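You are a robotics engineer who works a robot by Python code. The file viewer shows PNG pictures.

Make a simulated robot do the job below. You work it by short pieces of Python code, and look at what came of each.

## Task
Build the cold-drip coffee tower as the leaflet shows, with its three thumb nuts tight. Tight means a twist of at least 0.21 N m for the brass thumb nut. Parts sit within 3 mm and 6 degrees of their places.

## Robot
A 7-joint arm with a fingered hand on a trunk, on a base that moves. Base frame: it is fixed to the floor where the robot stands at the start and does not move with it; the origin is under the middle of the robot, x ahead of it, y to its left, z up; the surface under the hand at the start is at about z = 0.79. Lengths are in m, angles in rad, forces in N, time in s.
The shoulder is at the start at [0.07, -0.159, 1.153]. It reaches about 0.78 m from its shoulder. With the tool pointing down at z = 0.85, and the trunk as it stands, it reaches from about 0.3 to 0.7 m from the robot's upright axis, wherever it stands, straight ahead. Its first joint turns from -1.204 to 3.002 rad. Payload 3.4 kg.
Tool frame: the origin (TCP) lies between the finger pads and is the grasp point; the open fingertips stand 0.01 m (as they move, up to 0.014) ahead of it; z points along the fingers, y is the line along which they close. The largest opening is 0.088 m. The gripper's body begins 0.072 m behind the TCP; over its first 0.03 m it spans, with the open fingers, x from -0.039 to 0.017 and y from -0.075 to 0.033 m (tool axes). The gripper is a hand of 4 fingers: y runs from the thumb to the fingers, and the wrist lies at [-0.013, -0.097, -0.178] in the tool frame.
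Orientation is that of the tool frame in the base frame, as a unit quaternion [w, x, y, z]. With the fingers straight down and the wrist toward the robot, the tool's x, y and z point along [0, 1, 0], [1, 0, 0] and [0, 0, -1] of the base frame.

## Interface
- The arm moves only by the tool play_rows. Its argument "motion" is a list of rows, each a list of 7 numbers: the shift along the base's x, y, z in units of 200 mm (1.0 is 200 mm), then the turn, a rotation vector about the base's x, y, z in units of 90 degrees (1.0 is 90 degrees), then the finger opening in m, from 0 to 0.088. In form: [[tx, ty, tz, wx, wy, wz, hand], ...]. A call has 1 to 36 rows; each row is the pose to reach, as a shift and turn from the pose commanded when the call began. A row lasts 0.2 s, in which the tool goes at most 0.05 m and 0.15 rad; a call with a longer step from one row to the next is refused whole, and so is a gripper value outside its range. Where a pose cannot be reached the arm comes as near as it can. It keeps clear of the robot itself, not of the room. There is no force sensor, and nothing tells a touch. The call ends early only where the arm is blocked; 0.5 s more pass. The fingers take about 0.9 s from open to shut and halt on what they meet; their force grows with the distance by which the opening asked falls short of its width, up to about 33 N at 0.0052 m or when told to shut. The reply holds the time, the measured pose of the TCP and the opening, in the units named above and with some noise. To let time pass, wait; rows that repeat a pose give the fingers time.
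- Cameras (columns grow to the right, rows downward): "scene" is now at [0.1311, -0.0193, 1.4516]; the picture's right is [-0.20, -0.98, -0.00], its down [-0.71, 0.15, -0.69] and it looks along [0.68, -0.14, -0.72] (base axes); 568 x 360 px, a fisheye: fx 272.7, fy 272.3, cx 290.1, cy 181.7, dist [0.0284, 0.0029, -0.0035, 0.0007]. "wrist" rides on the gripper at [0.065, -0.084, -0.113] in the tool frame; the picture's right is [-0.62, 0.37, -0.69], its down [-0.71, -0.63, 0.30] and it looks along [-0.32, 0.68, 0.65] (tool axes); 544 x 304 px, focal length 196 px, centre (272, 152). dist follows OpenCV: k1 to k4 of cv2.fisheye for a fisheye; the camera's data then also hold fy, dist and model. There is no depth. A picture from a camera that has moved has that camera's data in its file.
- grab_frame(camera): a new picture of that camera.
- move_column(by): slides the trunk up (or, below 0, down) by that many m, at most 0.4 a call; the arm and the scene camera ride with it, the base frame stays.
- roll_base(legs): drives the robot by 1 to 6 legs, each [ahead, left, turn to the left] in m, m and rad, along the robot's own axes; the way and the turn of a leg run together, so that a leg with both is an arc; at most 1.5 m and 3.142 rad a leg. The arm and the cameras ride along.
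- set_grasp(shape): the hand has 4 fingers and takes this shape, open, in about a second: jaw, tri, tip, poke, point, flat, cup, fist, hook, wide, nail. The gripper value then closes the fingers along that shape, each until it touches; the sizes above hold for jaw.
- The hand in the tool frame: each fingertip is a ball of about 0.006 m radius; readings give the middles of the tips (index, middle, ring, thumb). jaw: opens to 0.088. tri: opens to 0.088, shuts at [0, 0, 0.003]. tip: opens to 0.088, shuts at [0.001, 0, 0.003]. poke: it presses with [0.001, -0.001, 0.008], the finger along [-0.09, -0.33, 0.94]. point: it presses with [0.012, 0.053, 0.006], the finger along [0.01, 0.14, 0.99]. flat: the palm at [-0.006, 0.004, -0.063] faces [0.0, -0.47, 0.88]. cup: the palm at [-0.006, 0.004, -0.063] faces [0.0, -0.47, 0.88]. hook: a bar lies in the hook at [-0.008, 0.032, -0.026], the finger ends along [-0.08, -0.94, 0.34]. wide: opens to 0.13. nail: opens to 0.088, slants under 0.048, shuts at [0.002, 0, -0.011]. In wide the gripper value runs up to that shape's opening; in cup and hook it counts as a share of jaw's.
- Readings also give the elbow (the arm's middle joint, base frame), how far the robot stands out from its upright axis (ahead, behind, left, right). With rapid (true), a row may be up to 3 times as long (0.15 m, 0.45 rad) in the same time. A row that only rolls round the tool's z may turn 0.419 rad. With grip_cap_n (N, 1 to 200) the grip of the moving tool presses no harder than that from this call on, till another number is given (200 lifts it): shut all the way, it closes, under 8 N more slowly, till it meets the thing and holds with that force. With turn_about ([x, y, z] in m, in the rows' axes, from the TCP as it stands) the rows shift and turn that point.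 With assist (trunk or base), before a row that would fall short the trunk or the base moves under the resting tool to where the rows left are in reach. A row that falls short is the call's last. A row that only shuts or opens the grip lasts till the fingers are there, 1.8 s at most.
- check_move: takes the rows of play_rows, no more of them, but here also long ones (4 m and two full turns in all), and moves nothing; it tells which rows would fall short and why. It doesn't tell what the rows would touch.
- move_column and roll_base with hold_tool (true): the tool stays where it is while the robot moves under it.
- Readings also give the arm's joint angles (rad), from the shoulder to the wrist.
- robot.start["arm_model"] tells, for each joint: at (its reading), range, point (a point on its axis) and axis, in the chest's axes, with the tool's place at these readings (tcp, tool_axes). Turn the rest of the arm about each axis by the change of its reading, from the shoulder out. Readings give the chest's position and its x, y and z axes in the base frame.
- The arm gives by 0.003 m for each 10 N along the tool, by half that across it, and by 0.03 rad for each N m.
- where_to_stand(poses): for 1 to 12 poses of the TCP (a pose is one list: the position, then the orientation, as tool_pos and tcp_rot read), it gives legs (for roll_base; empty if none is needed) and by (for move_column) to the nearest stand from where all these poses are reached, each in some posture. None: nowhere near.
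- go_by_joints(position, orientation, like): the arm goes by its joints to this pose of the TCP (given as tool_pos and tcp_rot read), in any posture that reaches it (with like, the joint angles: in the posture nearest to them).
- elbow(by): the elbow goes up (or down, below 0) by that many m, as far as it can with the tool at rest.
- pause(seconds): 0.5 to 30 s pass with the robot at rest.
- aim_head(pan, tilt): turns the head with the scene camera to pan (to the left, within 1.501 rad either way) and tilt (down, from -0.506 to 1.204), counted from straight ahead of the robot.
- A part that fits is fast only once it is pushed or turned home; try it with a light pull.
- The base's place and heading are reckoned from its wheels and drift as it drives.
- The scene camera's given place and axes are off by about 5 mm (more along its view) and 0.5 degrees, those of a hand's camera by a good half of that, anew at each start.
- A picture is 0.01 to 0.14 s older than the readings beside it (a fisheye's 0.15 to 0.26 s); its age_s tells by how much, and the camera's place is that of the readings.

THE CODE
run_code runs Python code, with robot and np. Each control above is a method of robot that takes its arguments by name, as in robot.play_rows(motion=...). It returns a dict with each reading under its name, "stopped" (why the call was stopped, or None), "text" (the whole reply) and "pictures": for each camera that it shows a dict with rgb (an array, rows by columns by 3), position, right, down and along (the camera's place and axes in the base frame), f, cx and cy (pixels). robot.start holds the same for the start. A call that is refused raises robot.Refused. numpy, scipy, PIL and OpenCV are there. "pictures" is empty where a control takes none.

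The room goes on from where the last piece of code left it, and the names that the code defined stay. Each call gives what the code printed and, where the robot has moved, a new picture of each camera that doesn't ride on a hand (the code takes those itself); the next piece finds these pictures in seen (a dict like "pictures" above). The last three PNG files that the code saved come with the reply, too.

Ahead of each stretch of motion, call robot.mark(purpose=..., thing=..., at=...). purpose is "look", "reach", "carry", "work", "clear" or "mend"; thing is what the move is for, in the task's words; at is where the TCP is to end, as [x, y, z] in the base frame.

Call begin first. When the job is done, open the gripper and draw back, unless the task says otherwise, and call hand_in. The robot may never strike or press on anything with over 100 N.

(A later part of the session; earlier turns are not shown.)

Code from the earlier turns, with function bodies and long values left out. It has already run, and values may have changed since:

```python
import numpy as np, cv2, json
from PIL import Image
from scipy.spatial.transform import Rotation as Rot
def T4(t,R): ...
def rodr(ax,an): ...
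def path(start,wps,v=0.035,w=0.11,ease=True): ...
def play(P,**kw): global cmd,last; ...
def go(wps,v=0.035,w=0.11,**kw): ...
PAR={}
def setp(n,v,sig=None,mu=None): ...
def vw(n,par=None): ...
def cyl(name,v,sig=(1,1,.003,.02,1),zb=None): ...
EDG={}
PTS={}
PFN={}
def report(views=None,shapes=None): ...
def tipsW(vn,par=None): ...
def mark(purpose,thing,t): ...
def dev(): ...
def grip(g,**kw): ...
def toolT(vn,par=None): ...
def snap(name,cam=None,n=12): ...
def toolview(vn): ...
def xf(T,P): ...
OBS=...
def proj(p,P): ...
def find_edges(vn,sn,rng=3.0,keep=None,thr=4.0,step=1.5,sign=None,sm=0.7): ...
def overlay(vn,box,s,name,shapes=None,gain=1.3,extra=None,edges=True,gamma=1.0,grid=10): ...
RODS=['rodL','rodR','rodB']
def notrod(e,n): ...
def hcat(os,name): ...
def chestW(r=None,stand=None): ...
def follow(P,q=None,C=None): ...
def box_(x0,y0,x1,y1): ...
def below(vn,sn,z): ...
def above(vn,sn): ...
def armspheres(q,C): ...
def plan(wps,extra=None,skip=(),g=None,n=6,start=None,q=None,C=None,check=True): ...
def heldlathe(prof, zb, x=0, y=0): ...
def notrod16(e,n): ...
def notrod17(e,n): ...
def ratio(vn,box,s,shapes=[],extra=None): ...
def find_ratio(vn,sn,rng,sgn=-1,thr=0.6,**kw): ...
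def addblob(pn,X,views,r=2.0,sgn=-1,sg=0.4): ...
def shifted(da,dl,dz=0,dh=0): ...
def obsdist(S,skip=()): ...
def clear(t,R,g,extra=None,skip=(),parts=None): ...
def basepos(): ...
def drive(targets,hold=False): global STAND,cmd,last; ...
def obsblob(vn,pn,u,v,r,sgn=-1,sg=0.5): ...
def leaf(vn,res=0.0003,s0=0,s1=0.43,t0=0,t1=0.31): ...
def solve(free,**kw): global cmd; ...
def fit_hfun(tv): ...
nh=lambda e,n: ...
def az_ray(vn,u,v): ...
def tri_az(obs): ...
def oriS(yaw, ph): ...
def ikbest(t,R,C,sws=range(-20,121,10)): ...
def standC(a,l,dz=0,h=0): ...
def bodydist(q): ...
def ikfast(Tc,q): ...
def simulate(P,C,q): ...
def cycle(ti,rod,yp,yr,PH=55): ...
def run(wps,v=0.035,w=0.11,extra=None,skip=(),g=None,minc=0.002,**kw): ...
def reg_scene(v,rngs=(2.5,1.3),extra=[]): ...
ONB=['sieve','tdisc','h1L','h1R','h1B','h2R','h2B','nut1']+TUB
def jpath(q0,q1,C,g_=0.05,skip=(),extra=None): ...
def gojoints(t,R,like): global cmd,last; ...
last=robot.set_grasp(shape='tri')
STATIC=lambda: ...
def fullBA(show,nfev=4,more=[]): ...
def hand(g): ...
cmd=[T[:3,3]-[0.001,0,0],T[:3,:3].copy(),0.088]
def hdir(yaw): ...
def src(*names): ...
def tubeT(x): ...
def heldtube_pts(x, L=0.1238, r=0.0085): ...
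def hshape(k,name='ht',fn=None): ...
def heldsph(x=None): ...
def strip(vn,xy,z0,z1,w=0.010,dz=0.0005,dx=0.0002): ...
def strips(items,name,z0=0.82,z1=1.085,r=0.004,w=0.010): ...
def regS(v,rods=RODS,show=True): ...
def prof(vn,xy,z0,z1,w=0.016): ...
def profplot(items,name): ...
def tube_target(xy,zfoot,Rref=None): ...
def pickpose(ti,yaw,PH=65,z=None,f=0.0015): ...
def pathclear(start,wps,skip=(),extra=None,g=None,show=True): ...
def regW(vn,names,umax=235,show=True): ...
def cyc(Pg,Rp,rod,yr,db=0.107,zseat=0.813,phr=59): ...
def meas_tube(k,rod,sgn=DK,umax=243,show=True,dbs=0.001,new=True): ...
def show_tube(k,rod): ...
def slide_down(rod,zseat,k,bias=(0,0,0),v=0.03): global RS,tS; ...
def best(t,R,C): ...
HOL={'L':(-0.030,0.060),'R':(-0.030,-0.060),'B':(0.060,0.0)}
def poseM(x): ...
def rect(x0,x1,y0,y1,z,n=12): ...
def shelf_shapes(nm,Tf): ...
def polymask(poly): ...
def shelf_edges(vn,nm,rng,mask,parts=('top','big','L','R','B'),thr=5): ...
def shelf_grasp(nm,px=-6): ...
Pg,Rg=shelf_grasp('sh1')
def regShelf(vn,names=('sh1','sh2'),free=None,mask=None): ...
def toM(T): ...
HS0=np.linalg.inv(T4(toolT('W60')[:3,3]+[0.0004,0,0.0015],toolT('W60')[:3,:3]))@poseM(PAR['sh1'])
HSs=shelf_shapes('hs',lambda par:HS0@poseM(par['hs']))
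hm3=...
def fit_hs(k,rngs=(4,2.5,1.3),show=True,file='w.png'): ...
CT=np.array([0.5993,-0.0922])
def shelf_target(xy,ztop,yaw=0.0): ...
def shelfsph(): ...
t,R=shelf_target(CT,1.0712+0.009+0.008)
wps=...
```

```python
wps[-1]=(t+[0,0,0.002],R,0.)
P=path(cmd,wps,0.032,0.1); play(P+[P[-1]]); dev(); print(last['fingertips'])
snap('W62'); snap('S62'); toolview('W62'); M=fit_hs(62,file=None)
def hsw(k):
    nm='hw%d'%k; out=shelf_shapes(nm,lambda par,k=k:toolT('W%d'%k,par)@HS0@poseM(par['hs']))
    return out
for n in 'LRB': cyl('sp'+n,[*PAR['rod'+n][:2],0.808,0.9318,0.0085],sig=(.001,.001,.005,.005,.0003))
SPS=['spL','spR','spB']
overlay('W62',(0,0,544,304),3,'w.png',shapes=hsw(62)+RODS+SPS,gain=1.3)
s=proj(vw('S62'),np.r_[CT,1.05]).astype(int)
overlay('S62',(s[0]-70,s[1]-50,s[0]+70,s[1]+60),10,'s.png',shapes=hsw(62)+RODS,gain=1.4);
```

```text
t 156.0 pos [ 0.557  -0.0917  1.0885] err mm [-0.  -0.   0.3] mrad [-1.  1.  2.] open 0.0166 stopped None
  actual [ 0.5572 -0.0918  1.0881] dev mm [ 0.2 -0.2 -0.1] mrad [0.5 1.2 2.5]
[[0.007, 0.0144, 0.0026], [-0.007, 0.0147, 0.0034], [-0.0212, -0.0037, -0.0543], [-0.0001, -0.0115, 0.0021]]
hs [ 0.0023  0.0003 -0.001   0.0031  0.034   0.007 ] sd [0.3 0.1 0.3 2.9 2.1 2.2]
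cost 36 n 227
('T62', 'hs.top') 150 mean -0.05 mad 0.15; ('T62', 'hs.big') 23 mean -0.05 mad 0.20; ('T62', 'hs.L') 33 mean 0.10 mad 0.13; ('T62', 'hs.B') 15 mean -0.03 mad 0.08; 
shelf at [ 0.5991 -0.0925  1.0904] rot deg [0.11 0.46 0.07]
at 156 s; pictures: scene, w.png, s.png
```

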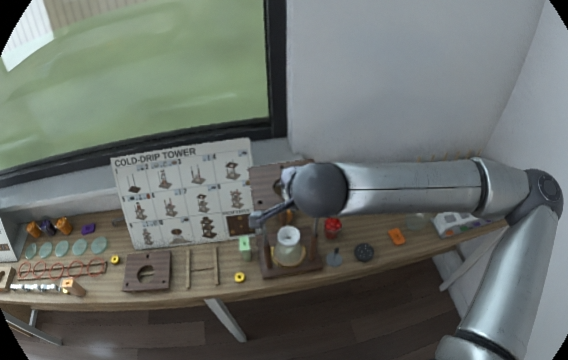

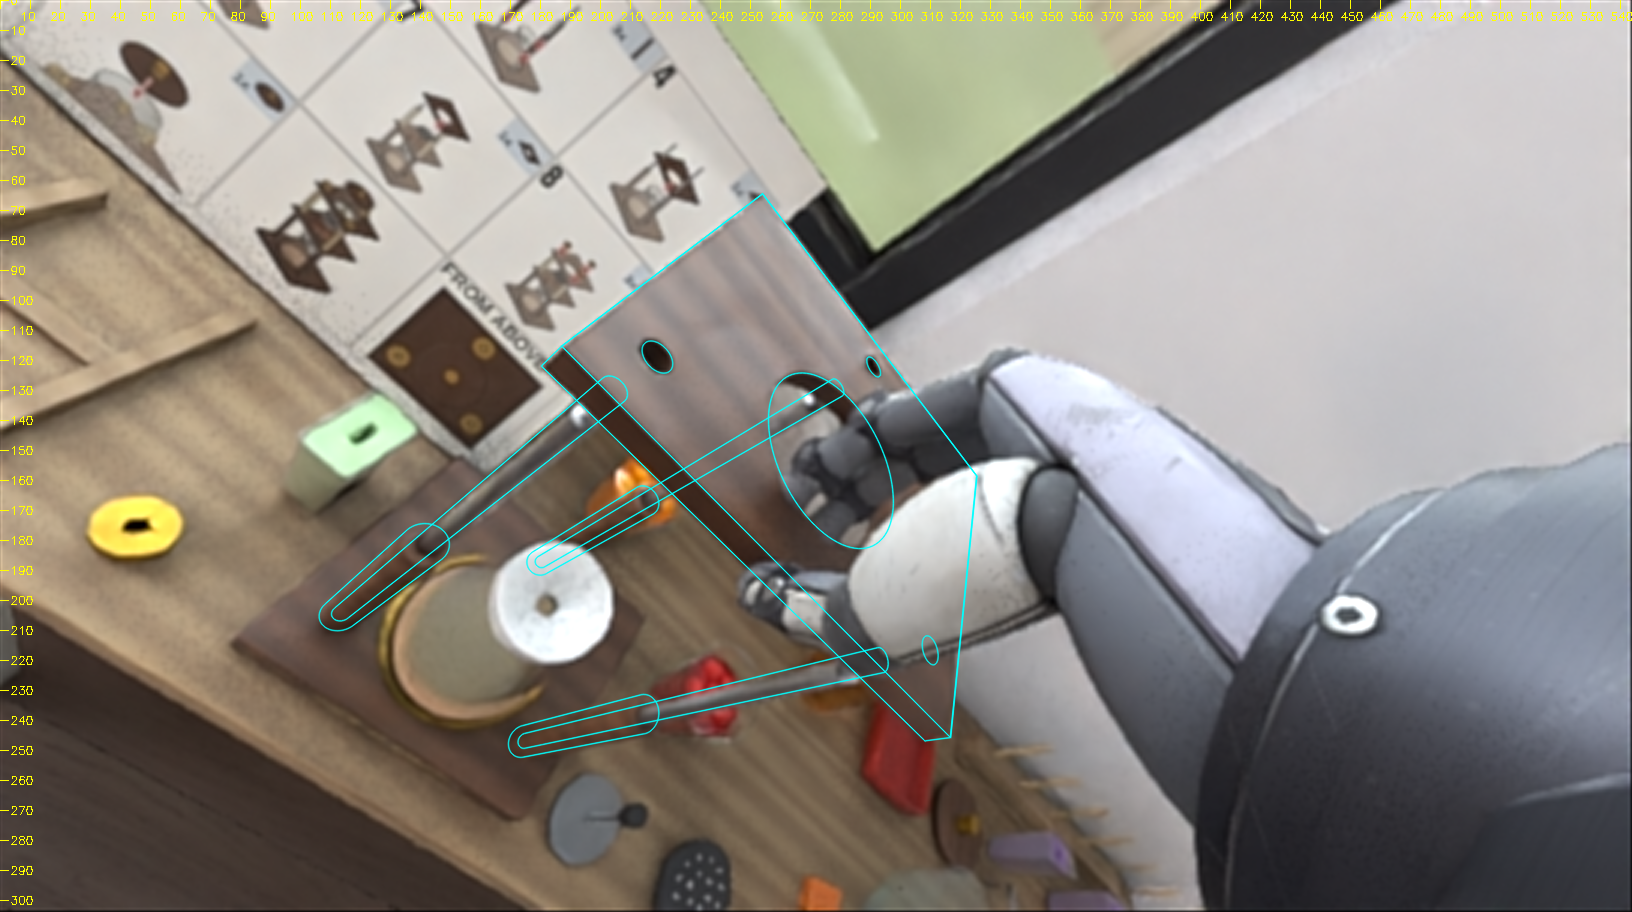

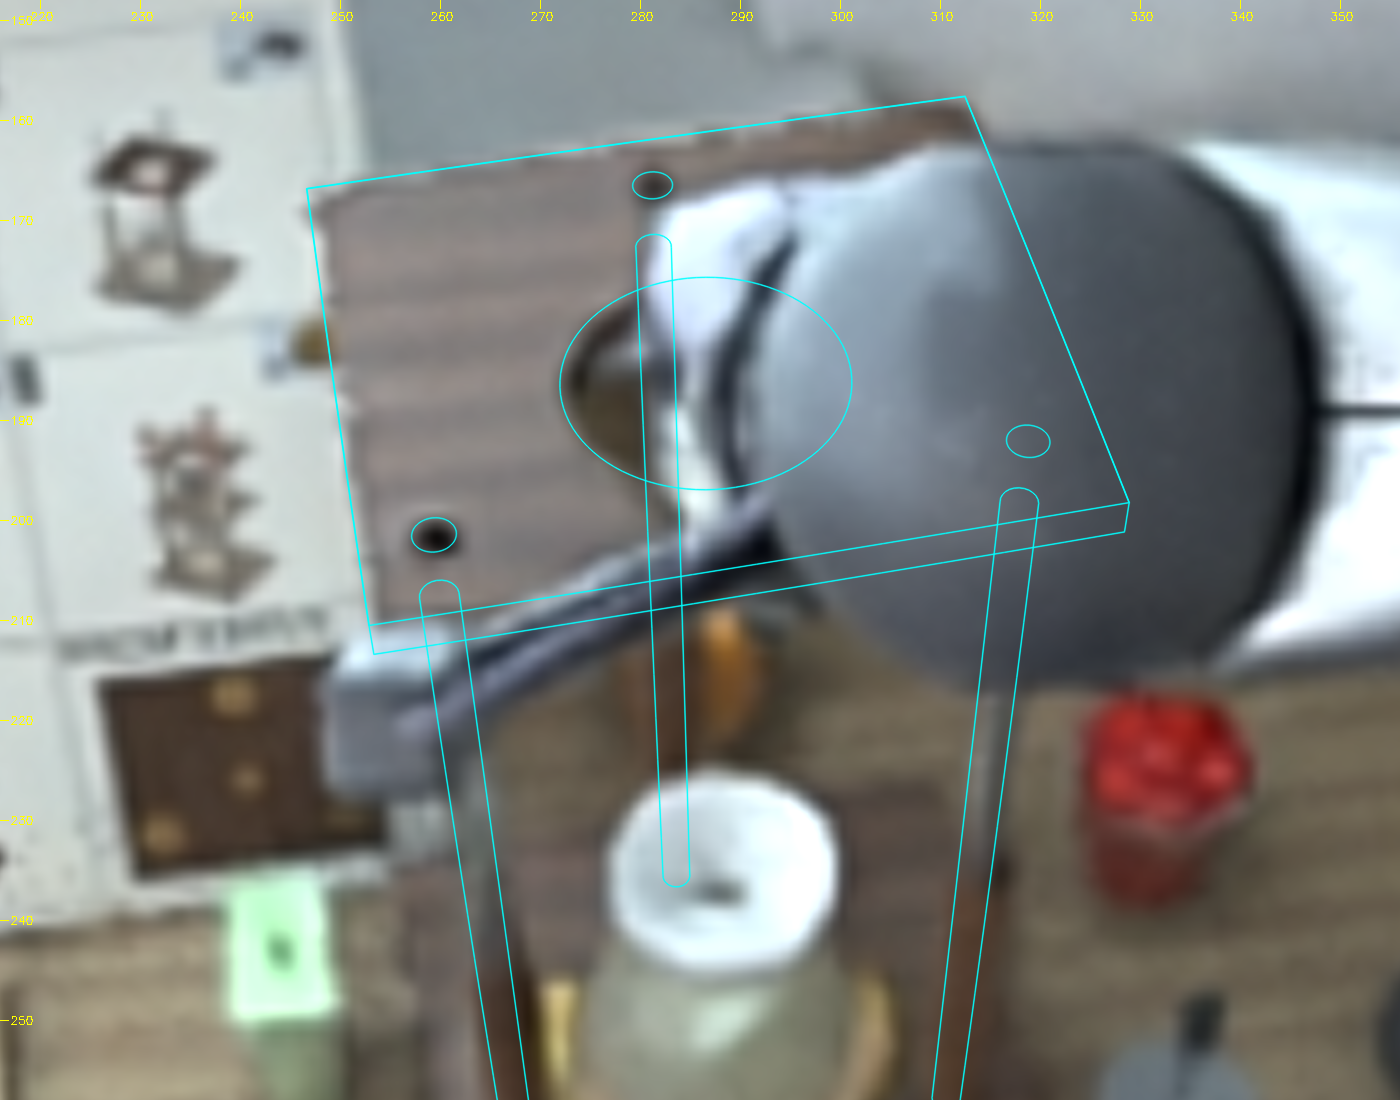

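```python
strips([('W62','rodL'),('W62','rodR'),('W62','rodB'),('W49','rodL'),('W49','rodR'),('W49','rodB'),('W54','rodL'),('W54','rodR'),('W54','rodB'),('W57','rodL'),('W57','rodB'),('W40','rodL'),('W40','rodR'),('W43','rodL'),('W47','rodB'),('W41','rodB')],'a.png',z0=0.80,w=0.011)
im=Image.open('a.png'); im.resize((im.width,int(im.height*1.3))).save('a.png')
profplot([('W62',PAR['rodL'][:2],1.0,1.04,.004),('W62',PAR['rodR'][:2],1.0,1.03,.004),('W62',PAR['rodR'][:2],0.95,0.98,.004),('W62',PAR['rodB'][:2],1.045,1.058,.004)],'p.png')
```

```text
at 156 s; pictures: a.png, p.png
```

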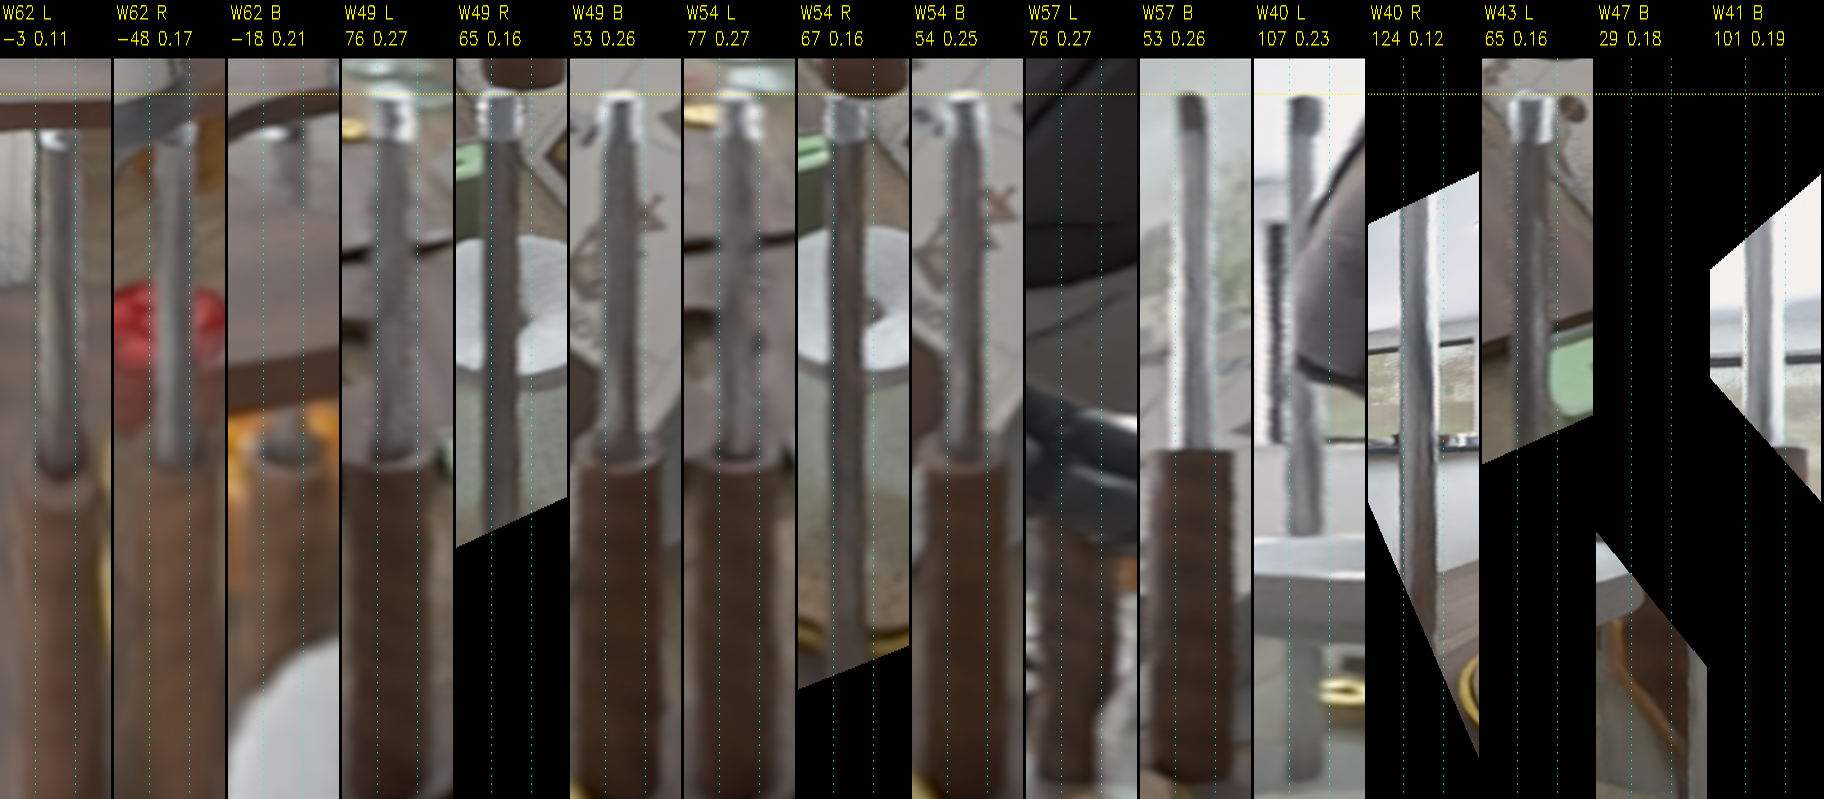

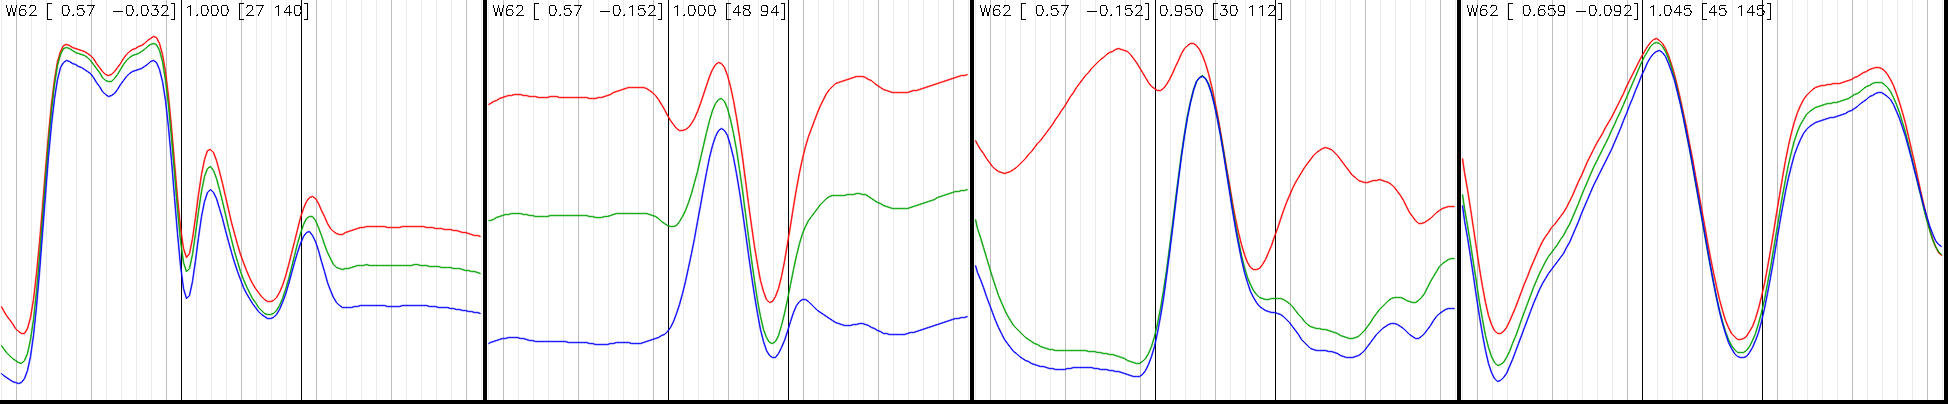

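```python
t0=cmd[0].copy(); d=np.array([-0.0005,0.0001,0])
play([(t0+d+[0,0,-z],cmd[1],0.0) for z in(0.004,0.008,0.011,0.0135,0.016)]); dev(); print(last['fingertips'])
snap('W63'); snap('S63'); toolview('W63'); M=fit_hs(63,file=None)
overlay('W63',(130,50,370,270),6,'w.png',shapes=hsw(63)+RODS,gain=1.3);
```

```text
t 157.5 pos [ 0.556  -0.0914  1.073 ] err mm [-0.5  0.2  0.8] mrad [2. 2. 2.] open 0.0166 stopped None
  actual [ 0.5564 -0.0911  1.0723] dev mm [-0.1  0.4  0.2] mrad [2.  1.1 2.5]
[[0.007, 0.0144, 0.0026], [-0.007, 0.0147, 0.0034], [-0.0212, -0.0037, -0.0543], [-0.0001, -0.0115, 0.0021]]
hs [ 0.0031  0.0002 -0.0016 -0.0005  0.0286  0.0011] sd [0.4 0.1 0.3 2.9 2.2 2.4]
cost 47 n 215
('T63', 'hs.top') 147 mean 0.04 mad 0.13; ('T63', 'hs.big') 23 mean -0.05 mad 0.17; ('T63', 'hs.L') 25 mean 0.06 mad 0.18; ('T63', 'hs.B') 14 mean -0.22 mad 0.23; 
shelf at [ 0.5993 -0.0919  1.0741] rot deg [-0.01  0.14 -0.27]
at 157 s; pictures: scene, w.png
```

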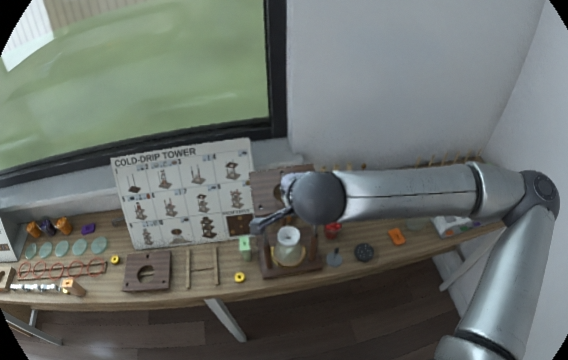

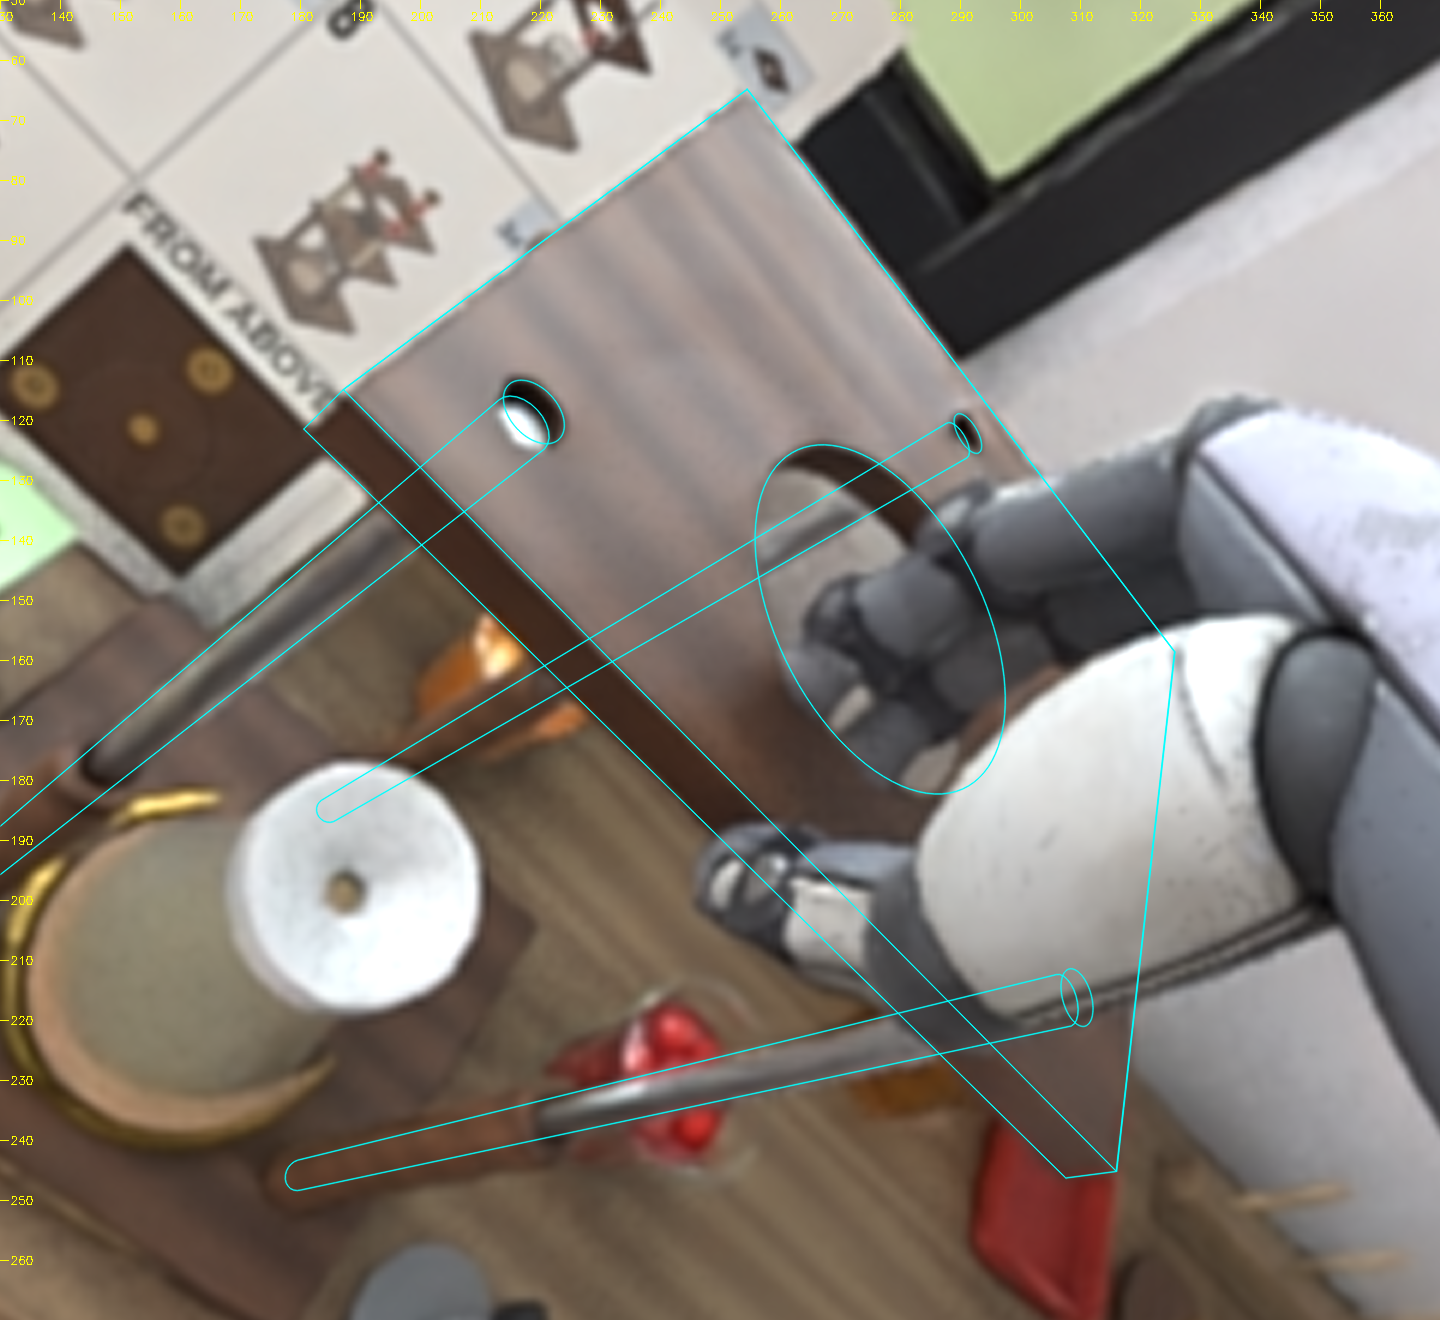

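```python
t=cmd[0]+[0,-0.0002,0.9435-M[2,3]]
run([(t,cmd[1],0.0)],v=0.018,g=0.02); print(last['fingertips'])
snap('W64'); snap('S64'); toolview('W64'); M=fit_hs(64,file=None)
overlay('W64',(0,0,544,304),3,'w.png',shapes=hsw(64)+RODS,gain=1.3);
```

```text
[('palm/rodR', 17.7), ('fing/rodR', 24.6), ('fing/car', 29.6), ('thumb/car', 35.8), ('fing/spR', 36.0), ('fing/spL', 38.7)] | margin [0.95 1.27 1.37 0.22 1.88 0.75 1.35] | q [ 1.73  0.87  1.03  2.22  0.55  1.16 -1.42] sw 74 | 
t 159.7 pos [ 0.5598 -0.0918  1.0203] err mm [ 3.3 -0.  78.7] mrad [-22. -55.   1.] open 0.0031 stopped stopped in row 7: the arm was blocked; the commanded pose is now the measured one
time: 159.7
tool_pos: [0.5071, -0.2649, 1.0203]
tcp_rot: [0.08, 0.811, 0.578, 0.043]
opening: 0.0031
shape: tri
fingertips: [[0.0091, 0.0046, 0.0023], [-0.0071, -0.0001, -0.0001], [-0.0214, -0.0042, -0.0556], [0.0026, 0.002, -0.0017]]
joint angles: [1.908, 0.902, 1.112, 2.295, 0.737, 1.239, -1.527]
elbow: [0.2139, -0.4583, 1.2566]
joints allow a turn about the tool's z of: [5.061, -0.873]
trunk travel left (down, up): [-0.829, 0.011]
robot x, y, heading: [0.0869, -0.0277, -0.325]
stands out: [0.508, 0.245, 0.259, 0.434]
chest position: [0.0834, -0.0307, 1.2058]
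chest axes: [[0.9483, -0.3174, 0.0015], [0.3174, 0.9483, 0.0012], [-0.0018, -0.0007, 1.0]]
head pan, tilt: [-0.206, 0.808]
stopped in row 7: the arm was blocked; the commanded pose is now the measured one
  actual [ 0.5599 -0.092   1.02  ] dev mm [ 3.4 -0.3 78.5] mrad [-21.5 -53.5   2.8]
[[0.0091, 0.0046, 0.0023], [-0.0071, -0.0001, -0.0001], [-0.0214, -0.0042, -0.0556], [0.0026, 0.002, -0.0017]]
hs [ 0.0003  0.002   0.0018 -0.007   0.0437  0.0049] sd [0.4 0.1 0.3 3.6 2.5 2.5]
cost 79 n 117
('T64', 'hs.top') 83 mean -0.09 mad 0.48; ('T64', 'hs.big') 9 mean -0.60 mad 0.61; ('T64', 'hs.L') 10 mean -0.05 mad 0.22; ('T64', 'hs.B') 9 mean 0.15 mad 0.15; 
shelf at [ 0.5995 -0.0908  1.0273] rot deg [-1.72 -2.12 -0.06]
at 160 s; pictures: scene, w.png
```

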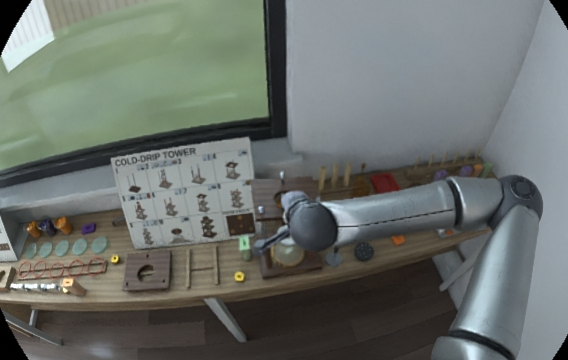

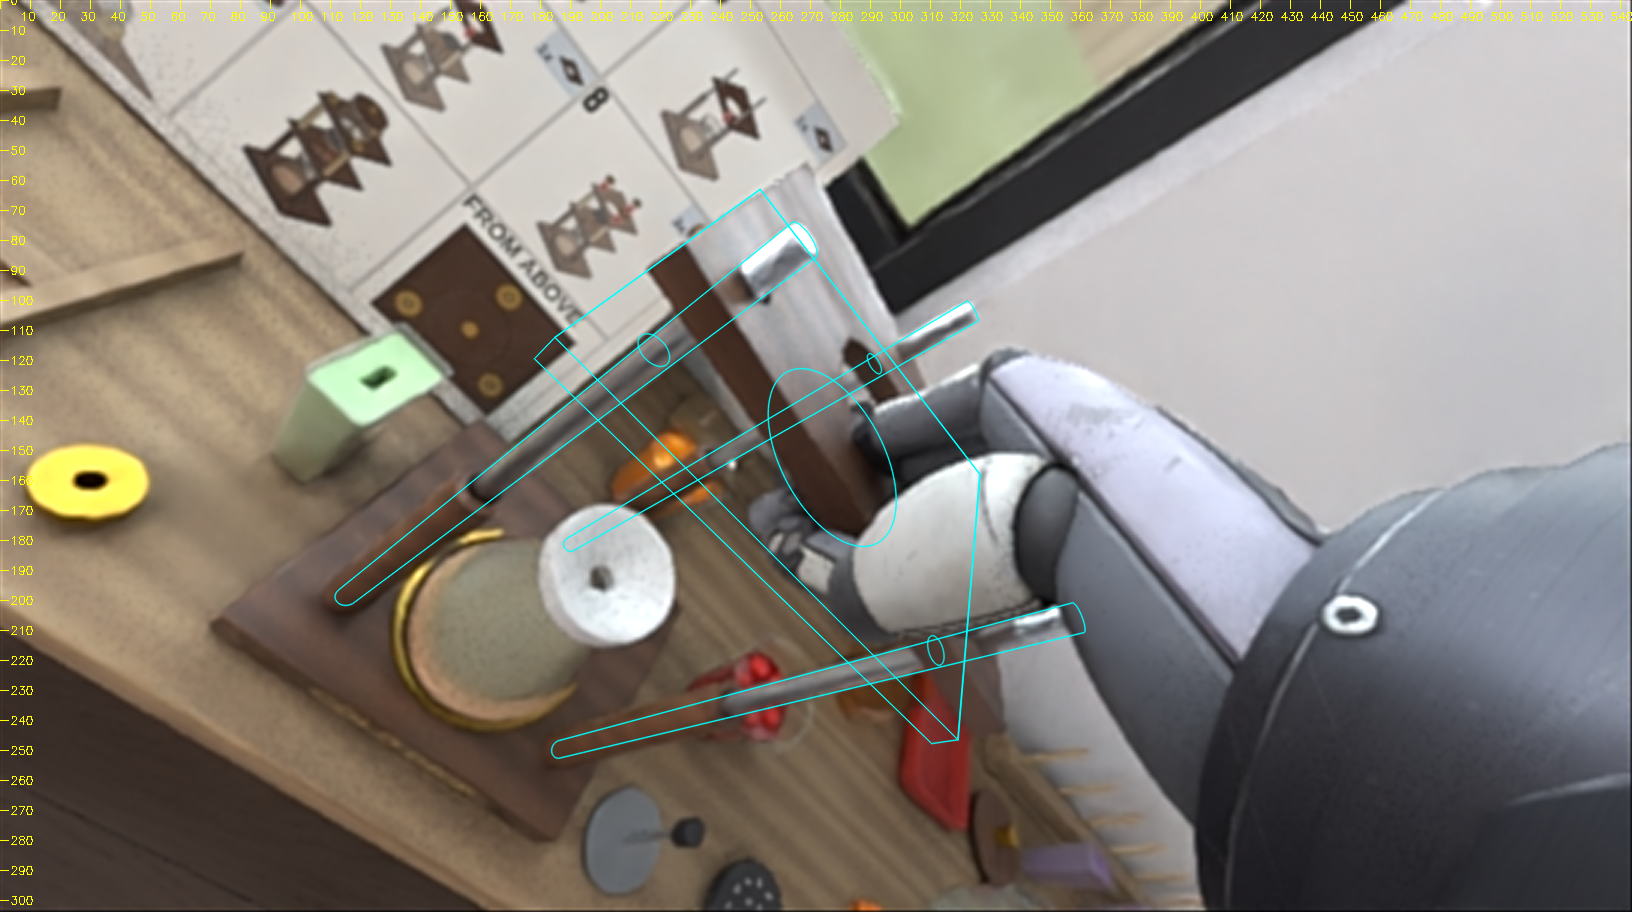

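```python
for q in list(EDG):
    if q[1].startswith('hs'): del EDG[q]
setp('sw',[0.599,-0.092,1.05,0,0,0],[.002,.002,.03,.2,.2,.02]); SW=shelf_shapes('sw',lambda par:poseM(par['sw']))
s=proj(vw('S64'),np.r_[CT,1.05]).astype(int)
hcat([overlay('W64',(200,40,380,270),5,None,shapes=SW,gain=1.4),overlay('W64',(200,40,380,270),5,None,shapes=[],gain=1.4)],'w.png')
hcat([overlay('S64',(s[0]-45,s[1]-35,s[0]+50,s[1]+45),10,None,shapes=SW+RODS,gain=1.4),overlay('S64',(s[0]-45,s[1]-35,s[0]+50,s[1]+45),10,None,shapes=[],gain=1.4)],'s.png')
print(tipsW('W64').round(4))
```

```text
[[ 0.5649 -0.083   1.0184]
 [ 0.5597 -0.0991  1.0203]
 [ 0.5457 -0.1121  1.0745]
 [ 0.5616 -0.0894  1.022 ]]
at 160 s; pictures: w.png, s.png
```

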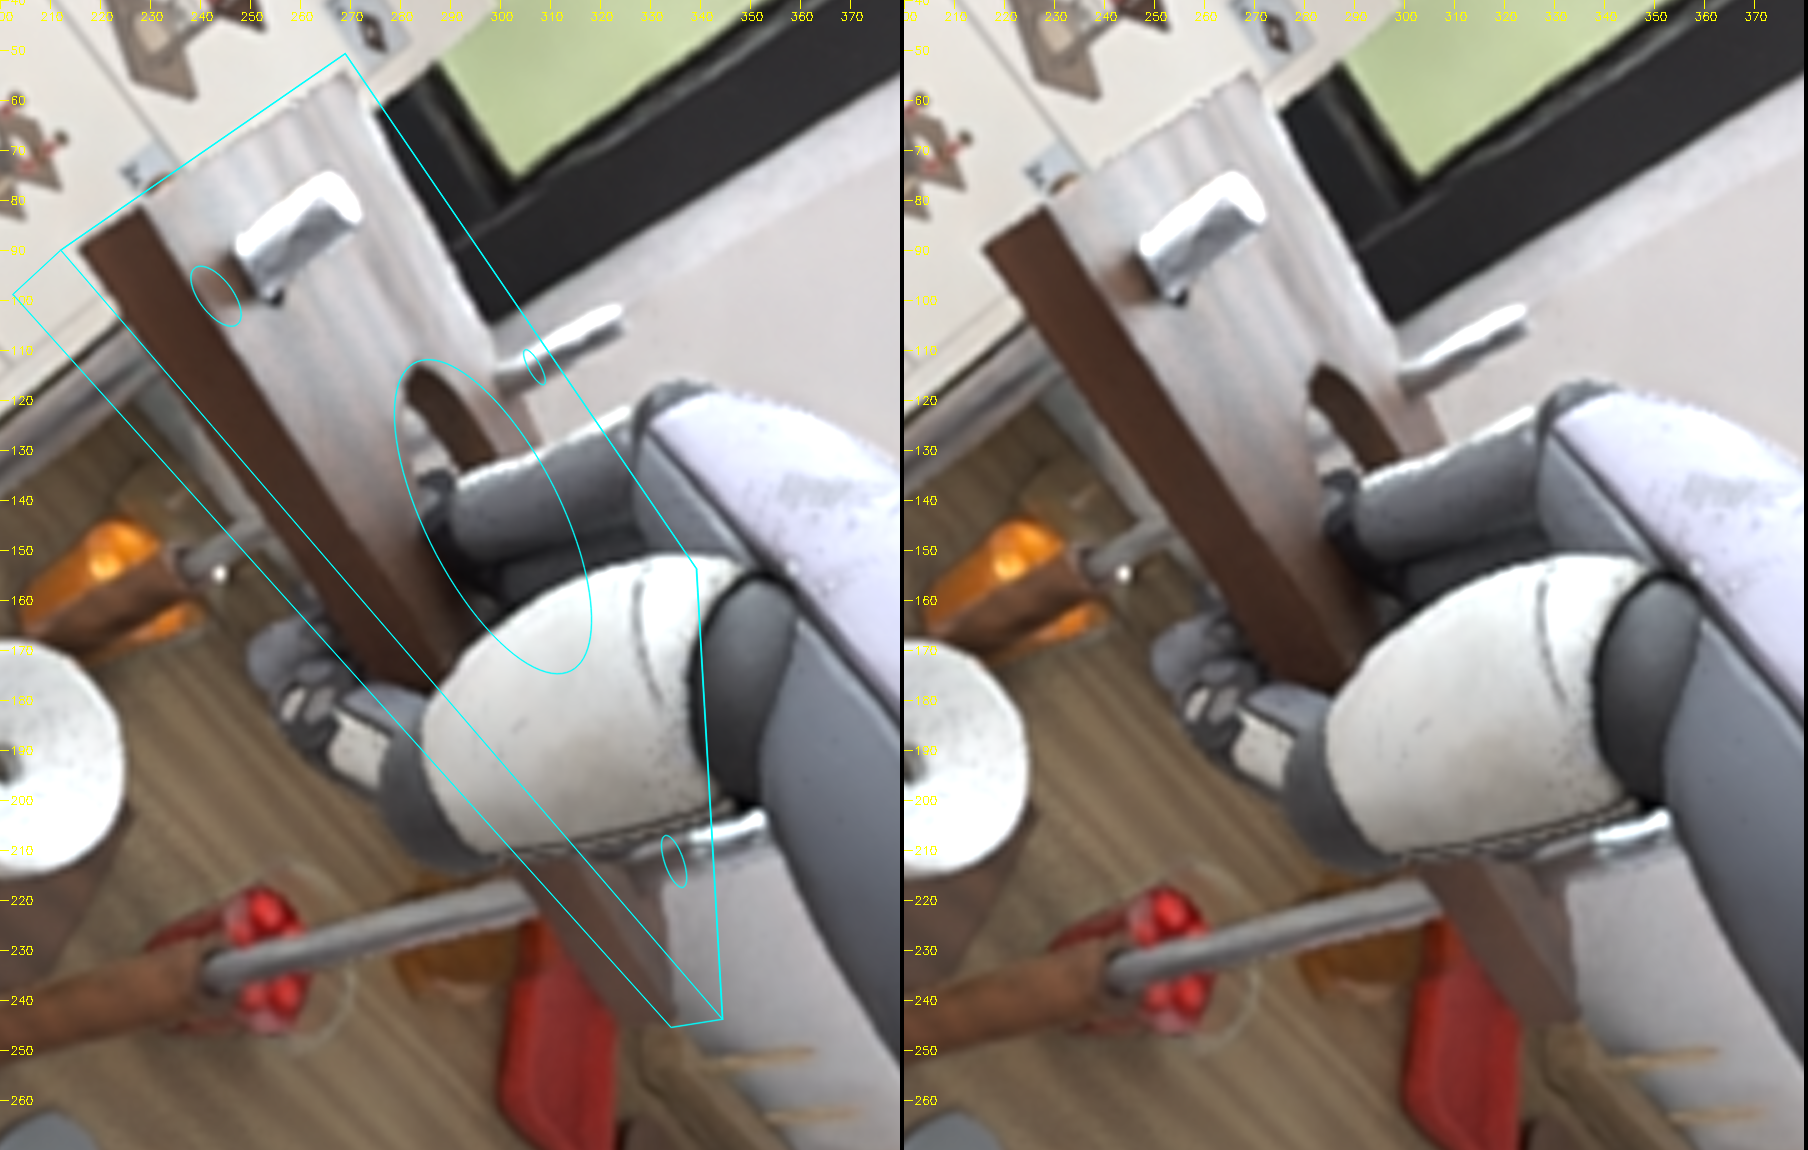

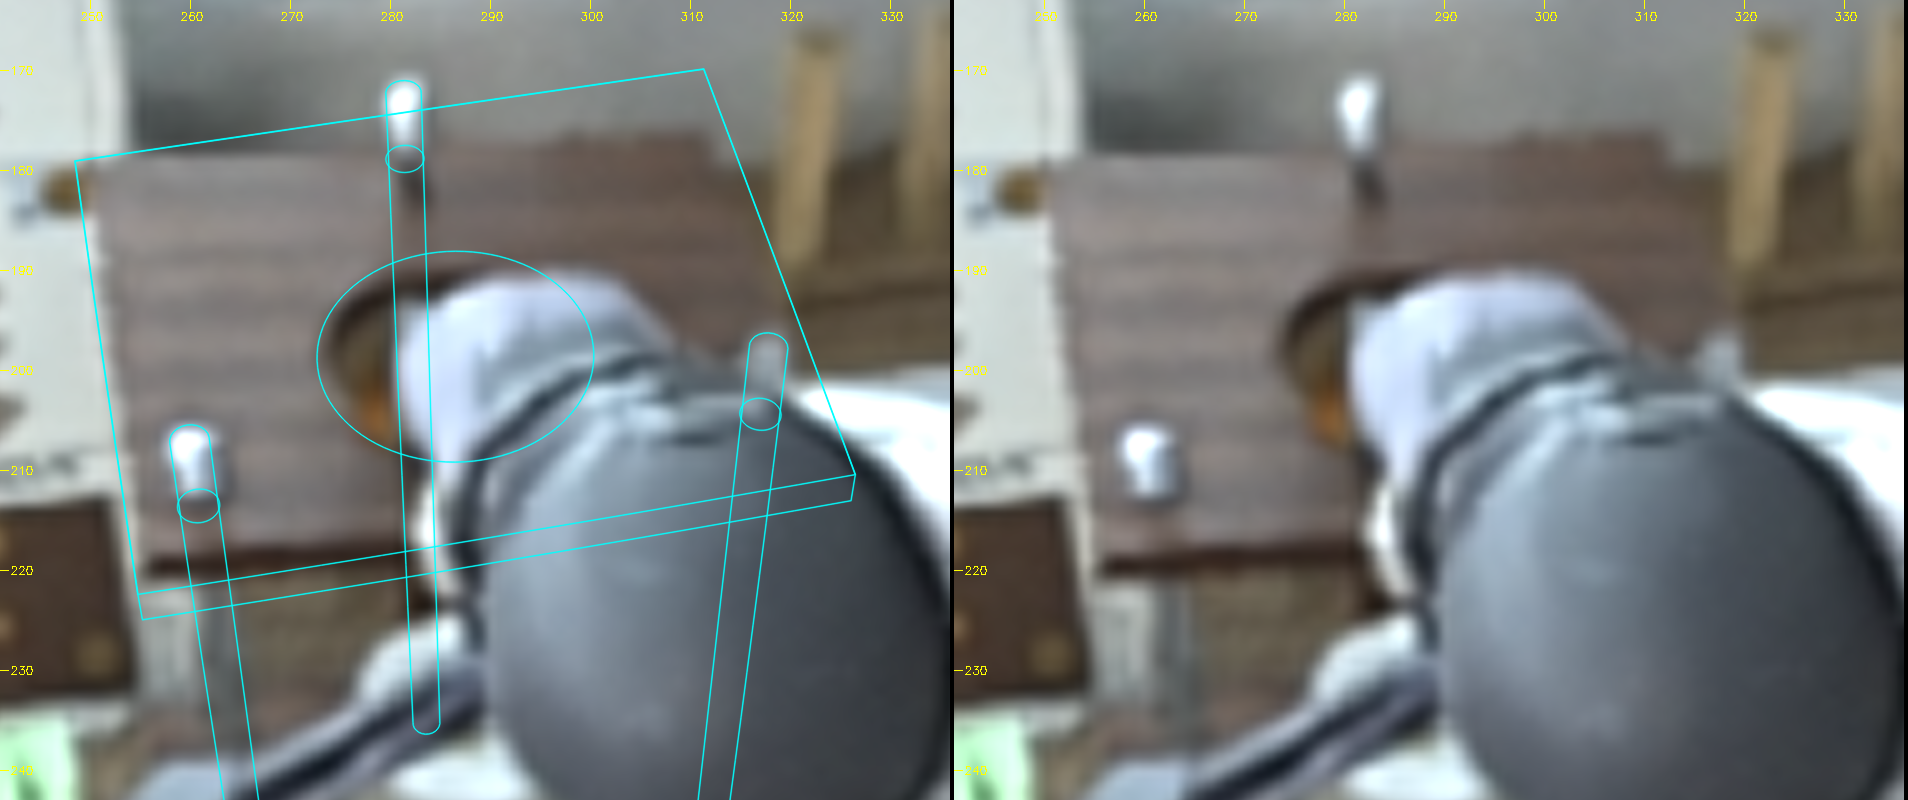

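```python
def cornerP(nm,x,y,z): return lambda par,vn: xf(poseM(par[nm]),[x,y,z])
for pn,(x,y,z),obs in [('cFL',(-0.05,0.075,0),{'W64':(228.3,80.8),'S64':(255,218)}),('cBL',(0.075,0.075,0),{'W64':(269.3,54),'S64':(250.5,178.7)}),('cFLb',(-0.05,0.075,-0.009),{'W64':(215.8,89)}),('cFR',(-0.05,-0.075,0),{'W64':(335,243.5)}),('cBR',(0.075,-0.075,0),{'S64':(312,176)})]:
    PFN[pn]=cornerP('sw',x,y,z)
    for v,uv in obs.items(): PTS[v,pn]=(np.array(uv),0.7)
solve(['sw'],views=['W64','S64']); report(views=['W64','S64'])
for rng in (2,1.2):
    find_edges('W64','sw.top',rng,keep=lambda e,n:(e[:,1]<112)|((e[:,0]<285)&(e[:,1]<160)),thr=6); find_edges('W64','sw.box',rng,keep=lambda e,n:(e[:,0]<268)&(e[:,1]>92)&(e[:,1]<160),thr=6)
    find_edges('S64','sw.top',rng,keep=lambda e,n:(e[:,1]<190)|(e[:,0]<278),thr=5)
    solve(['sw','n_S64'],views=['W64','S64'],show=rng<2)
report(views=['W64','S64']); M=poseM(PAR['sw']); print(np.degrees(PAR['sw'][3:]).round(1),{k:(xf(M,[*h,-0.0045])-np.r_[PAR['rod'+k][:2],0]).round(4) for k,h in HOL.items()})
print('tips in shelf frame',(xf(np.linalg.inv(M),tipsW('W64'))*1000).round(1)); print('tool in shelf frame',(np.linalg.inv(M)@toolT('W64')).round(3))
hcat([overlay('W64',(200,40,380,270),5,None,shapes=SW,gain=1.4),overlay('S64',(s[0]-45,s[1]-35,s[0]+50,s[1]+45),10,None,shapes=SW+RODS,gain=1.4)],'w.png')
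```

```text
sw [ 0.6016 -0.0935  1.0455  0.1178  0.0957 -0.0125] sd [0.6 0.3 0.5 5.2 6.  4.9]
cost 7 n 20
('W64', 'cFL') 2 [ 0.1 -0. ]; ('S64', 'cFL') 2 [ 0.1 -0. ]; ('W64', 'cBL') 2 [ 0.1 -0.1]; ('S64', 'cBL') 2 [0.9 0. ]; ('W64', 'cFLb') 2 [-0.2  0.1]; ('W64', 'cFR') 2 [ 0.  -0.5]; ('S64', 'cBR') 2 [0.7 0.4]; 
sw [ 0.5998 -0.0932  1.0463  0.1196  0.0943 -0.008 ] sd [0.1 0.1 0.1 2.9 1.5 2.8]
cost 42 n 309
('W64', 'sw.top') 141 mean -0.12 mad 0.23; ('W64', 'sw.box') 55 mean 0.15 mad 0.15; ('S64', 'sw.top') 87 mean -0.00 mad 0.19; ('W64', 'cFL') 2 [ 0.7 -0.2]; ('S64', 'cFL') 2 [-0.1 -0.7]; ('W64', 'cBL') 2 [0.1 0.7]; ('S64', 'cBL') 2 [ 1.  -0.4]; ('W64', 'cFLb') 2 [ 0.7 -0.2]; ('W64', 'cFR') 2 [-0.6 -2. ]; ('S64', 'cBR') 2 [0.6 0.1]; 
[ 6.9  5.4 -0.5] {'L': array([ 8.0000e-04, -1.0000e-03,  1.0518e+00]), 'R': array([-8.0000e-04,  1.0000e-04,  1.0376e+00]), 'B': array([ 1.0000e-04, -6.0000e-04,  1.0362e+00])}
tips in shelf frame [[-32.1   6.4 -32.1]
 [-37.4  -9.5 -28.8]
 [-56.5 -16.1  25. ]
 [-35.8   0.4 -28. ]]
tool in shelf frame [[ 0.008  0.963  0.27  -0.037]
 [ 0.99   0.03  -0.138 -0.002]
 [-0.141  0.268 -0.953 -0.03 ]
 [ 0.     0.     0.     1.   ]]
at 160 s; pictures: w.png
```

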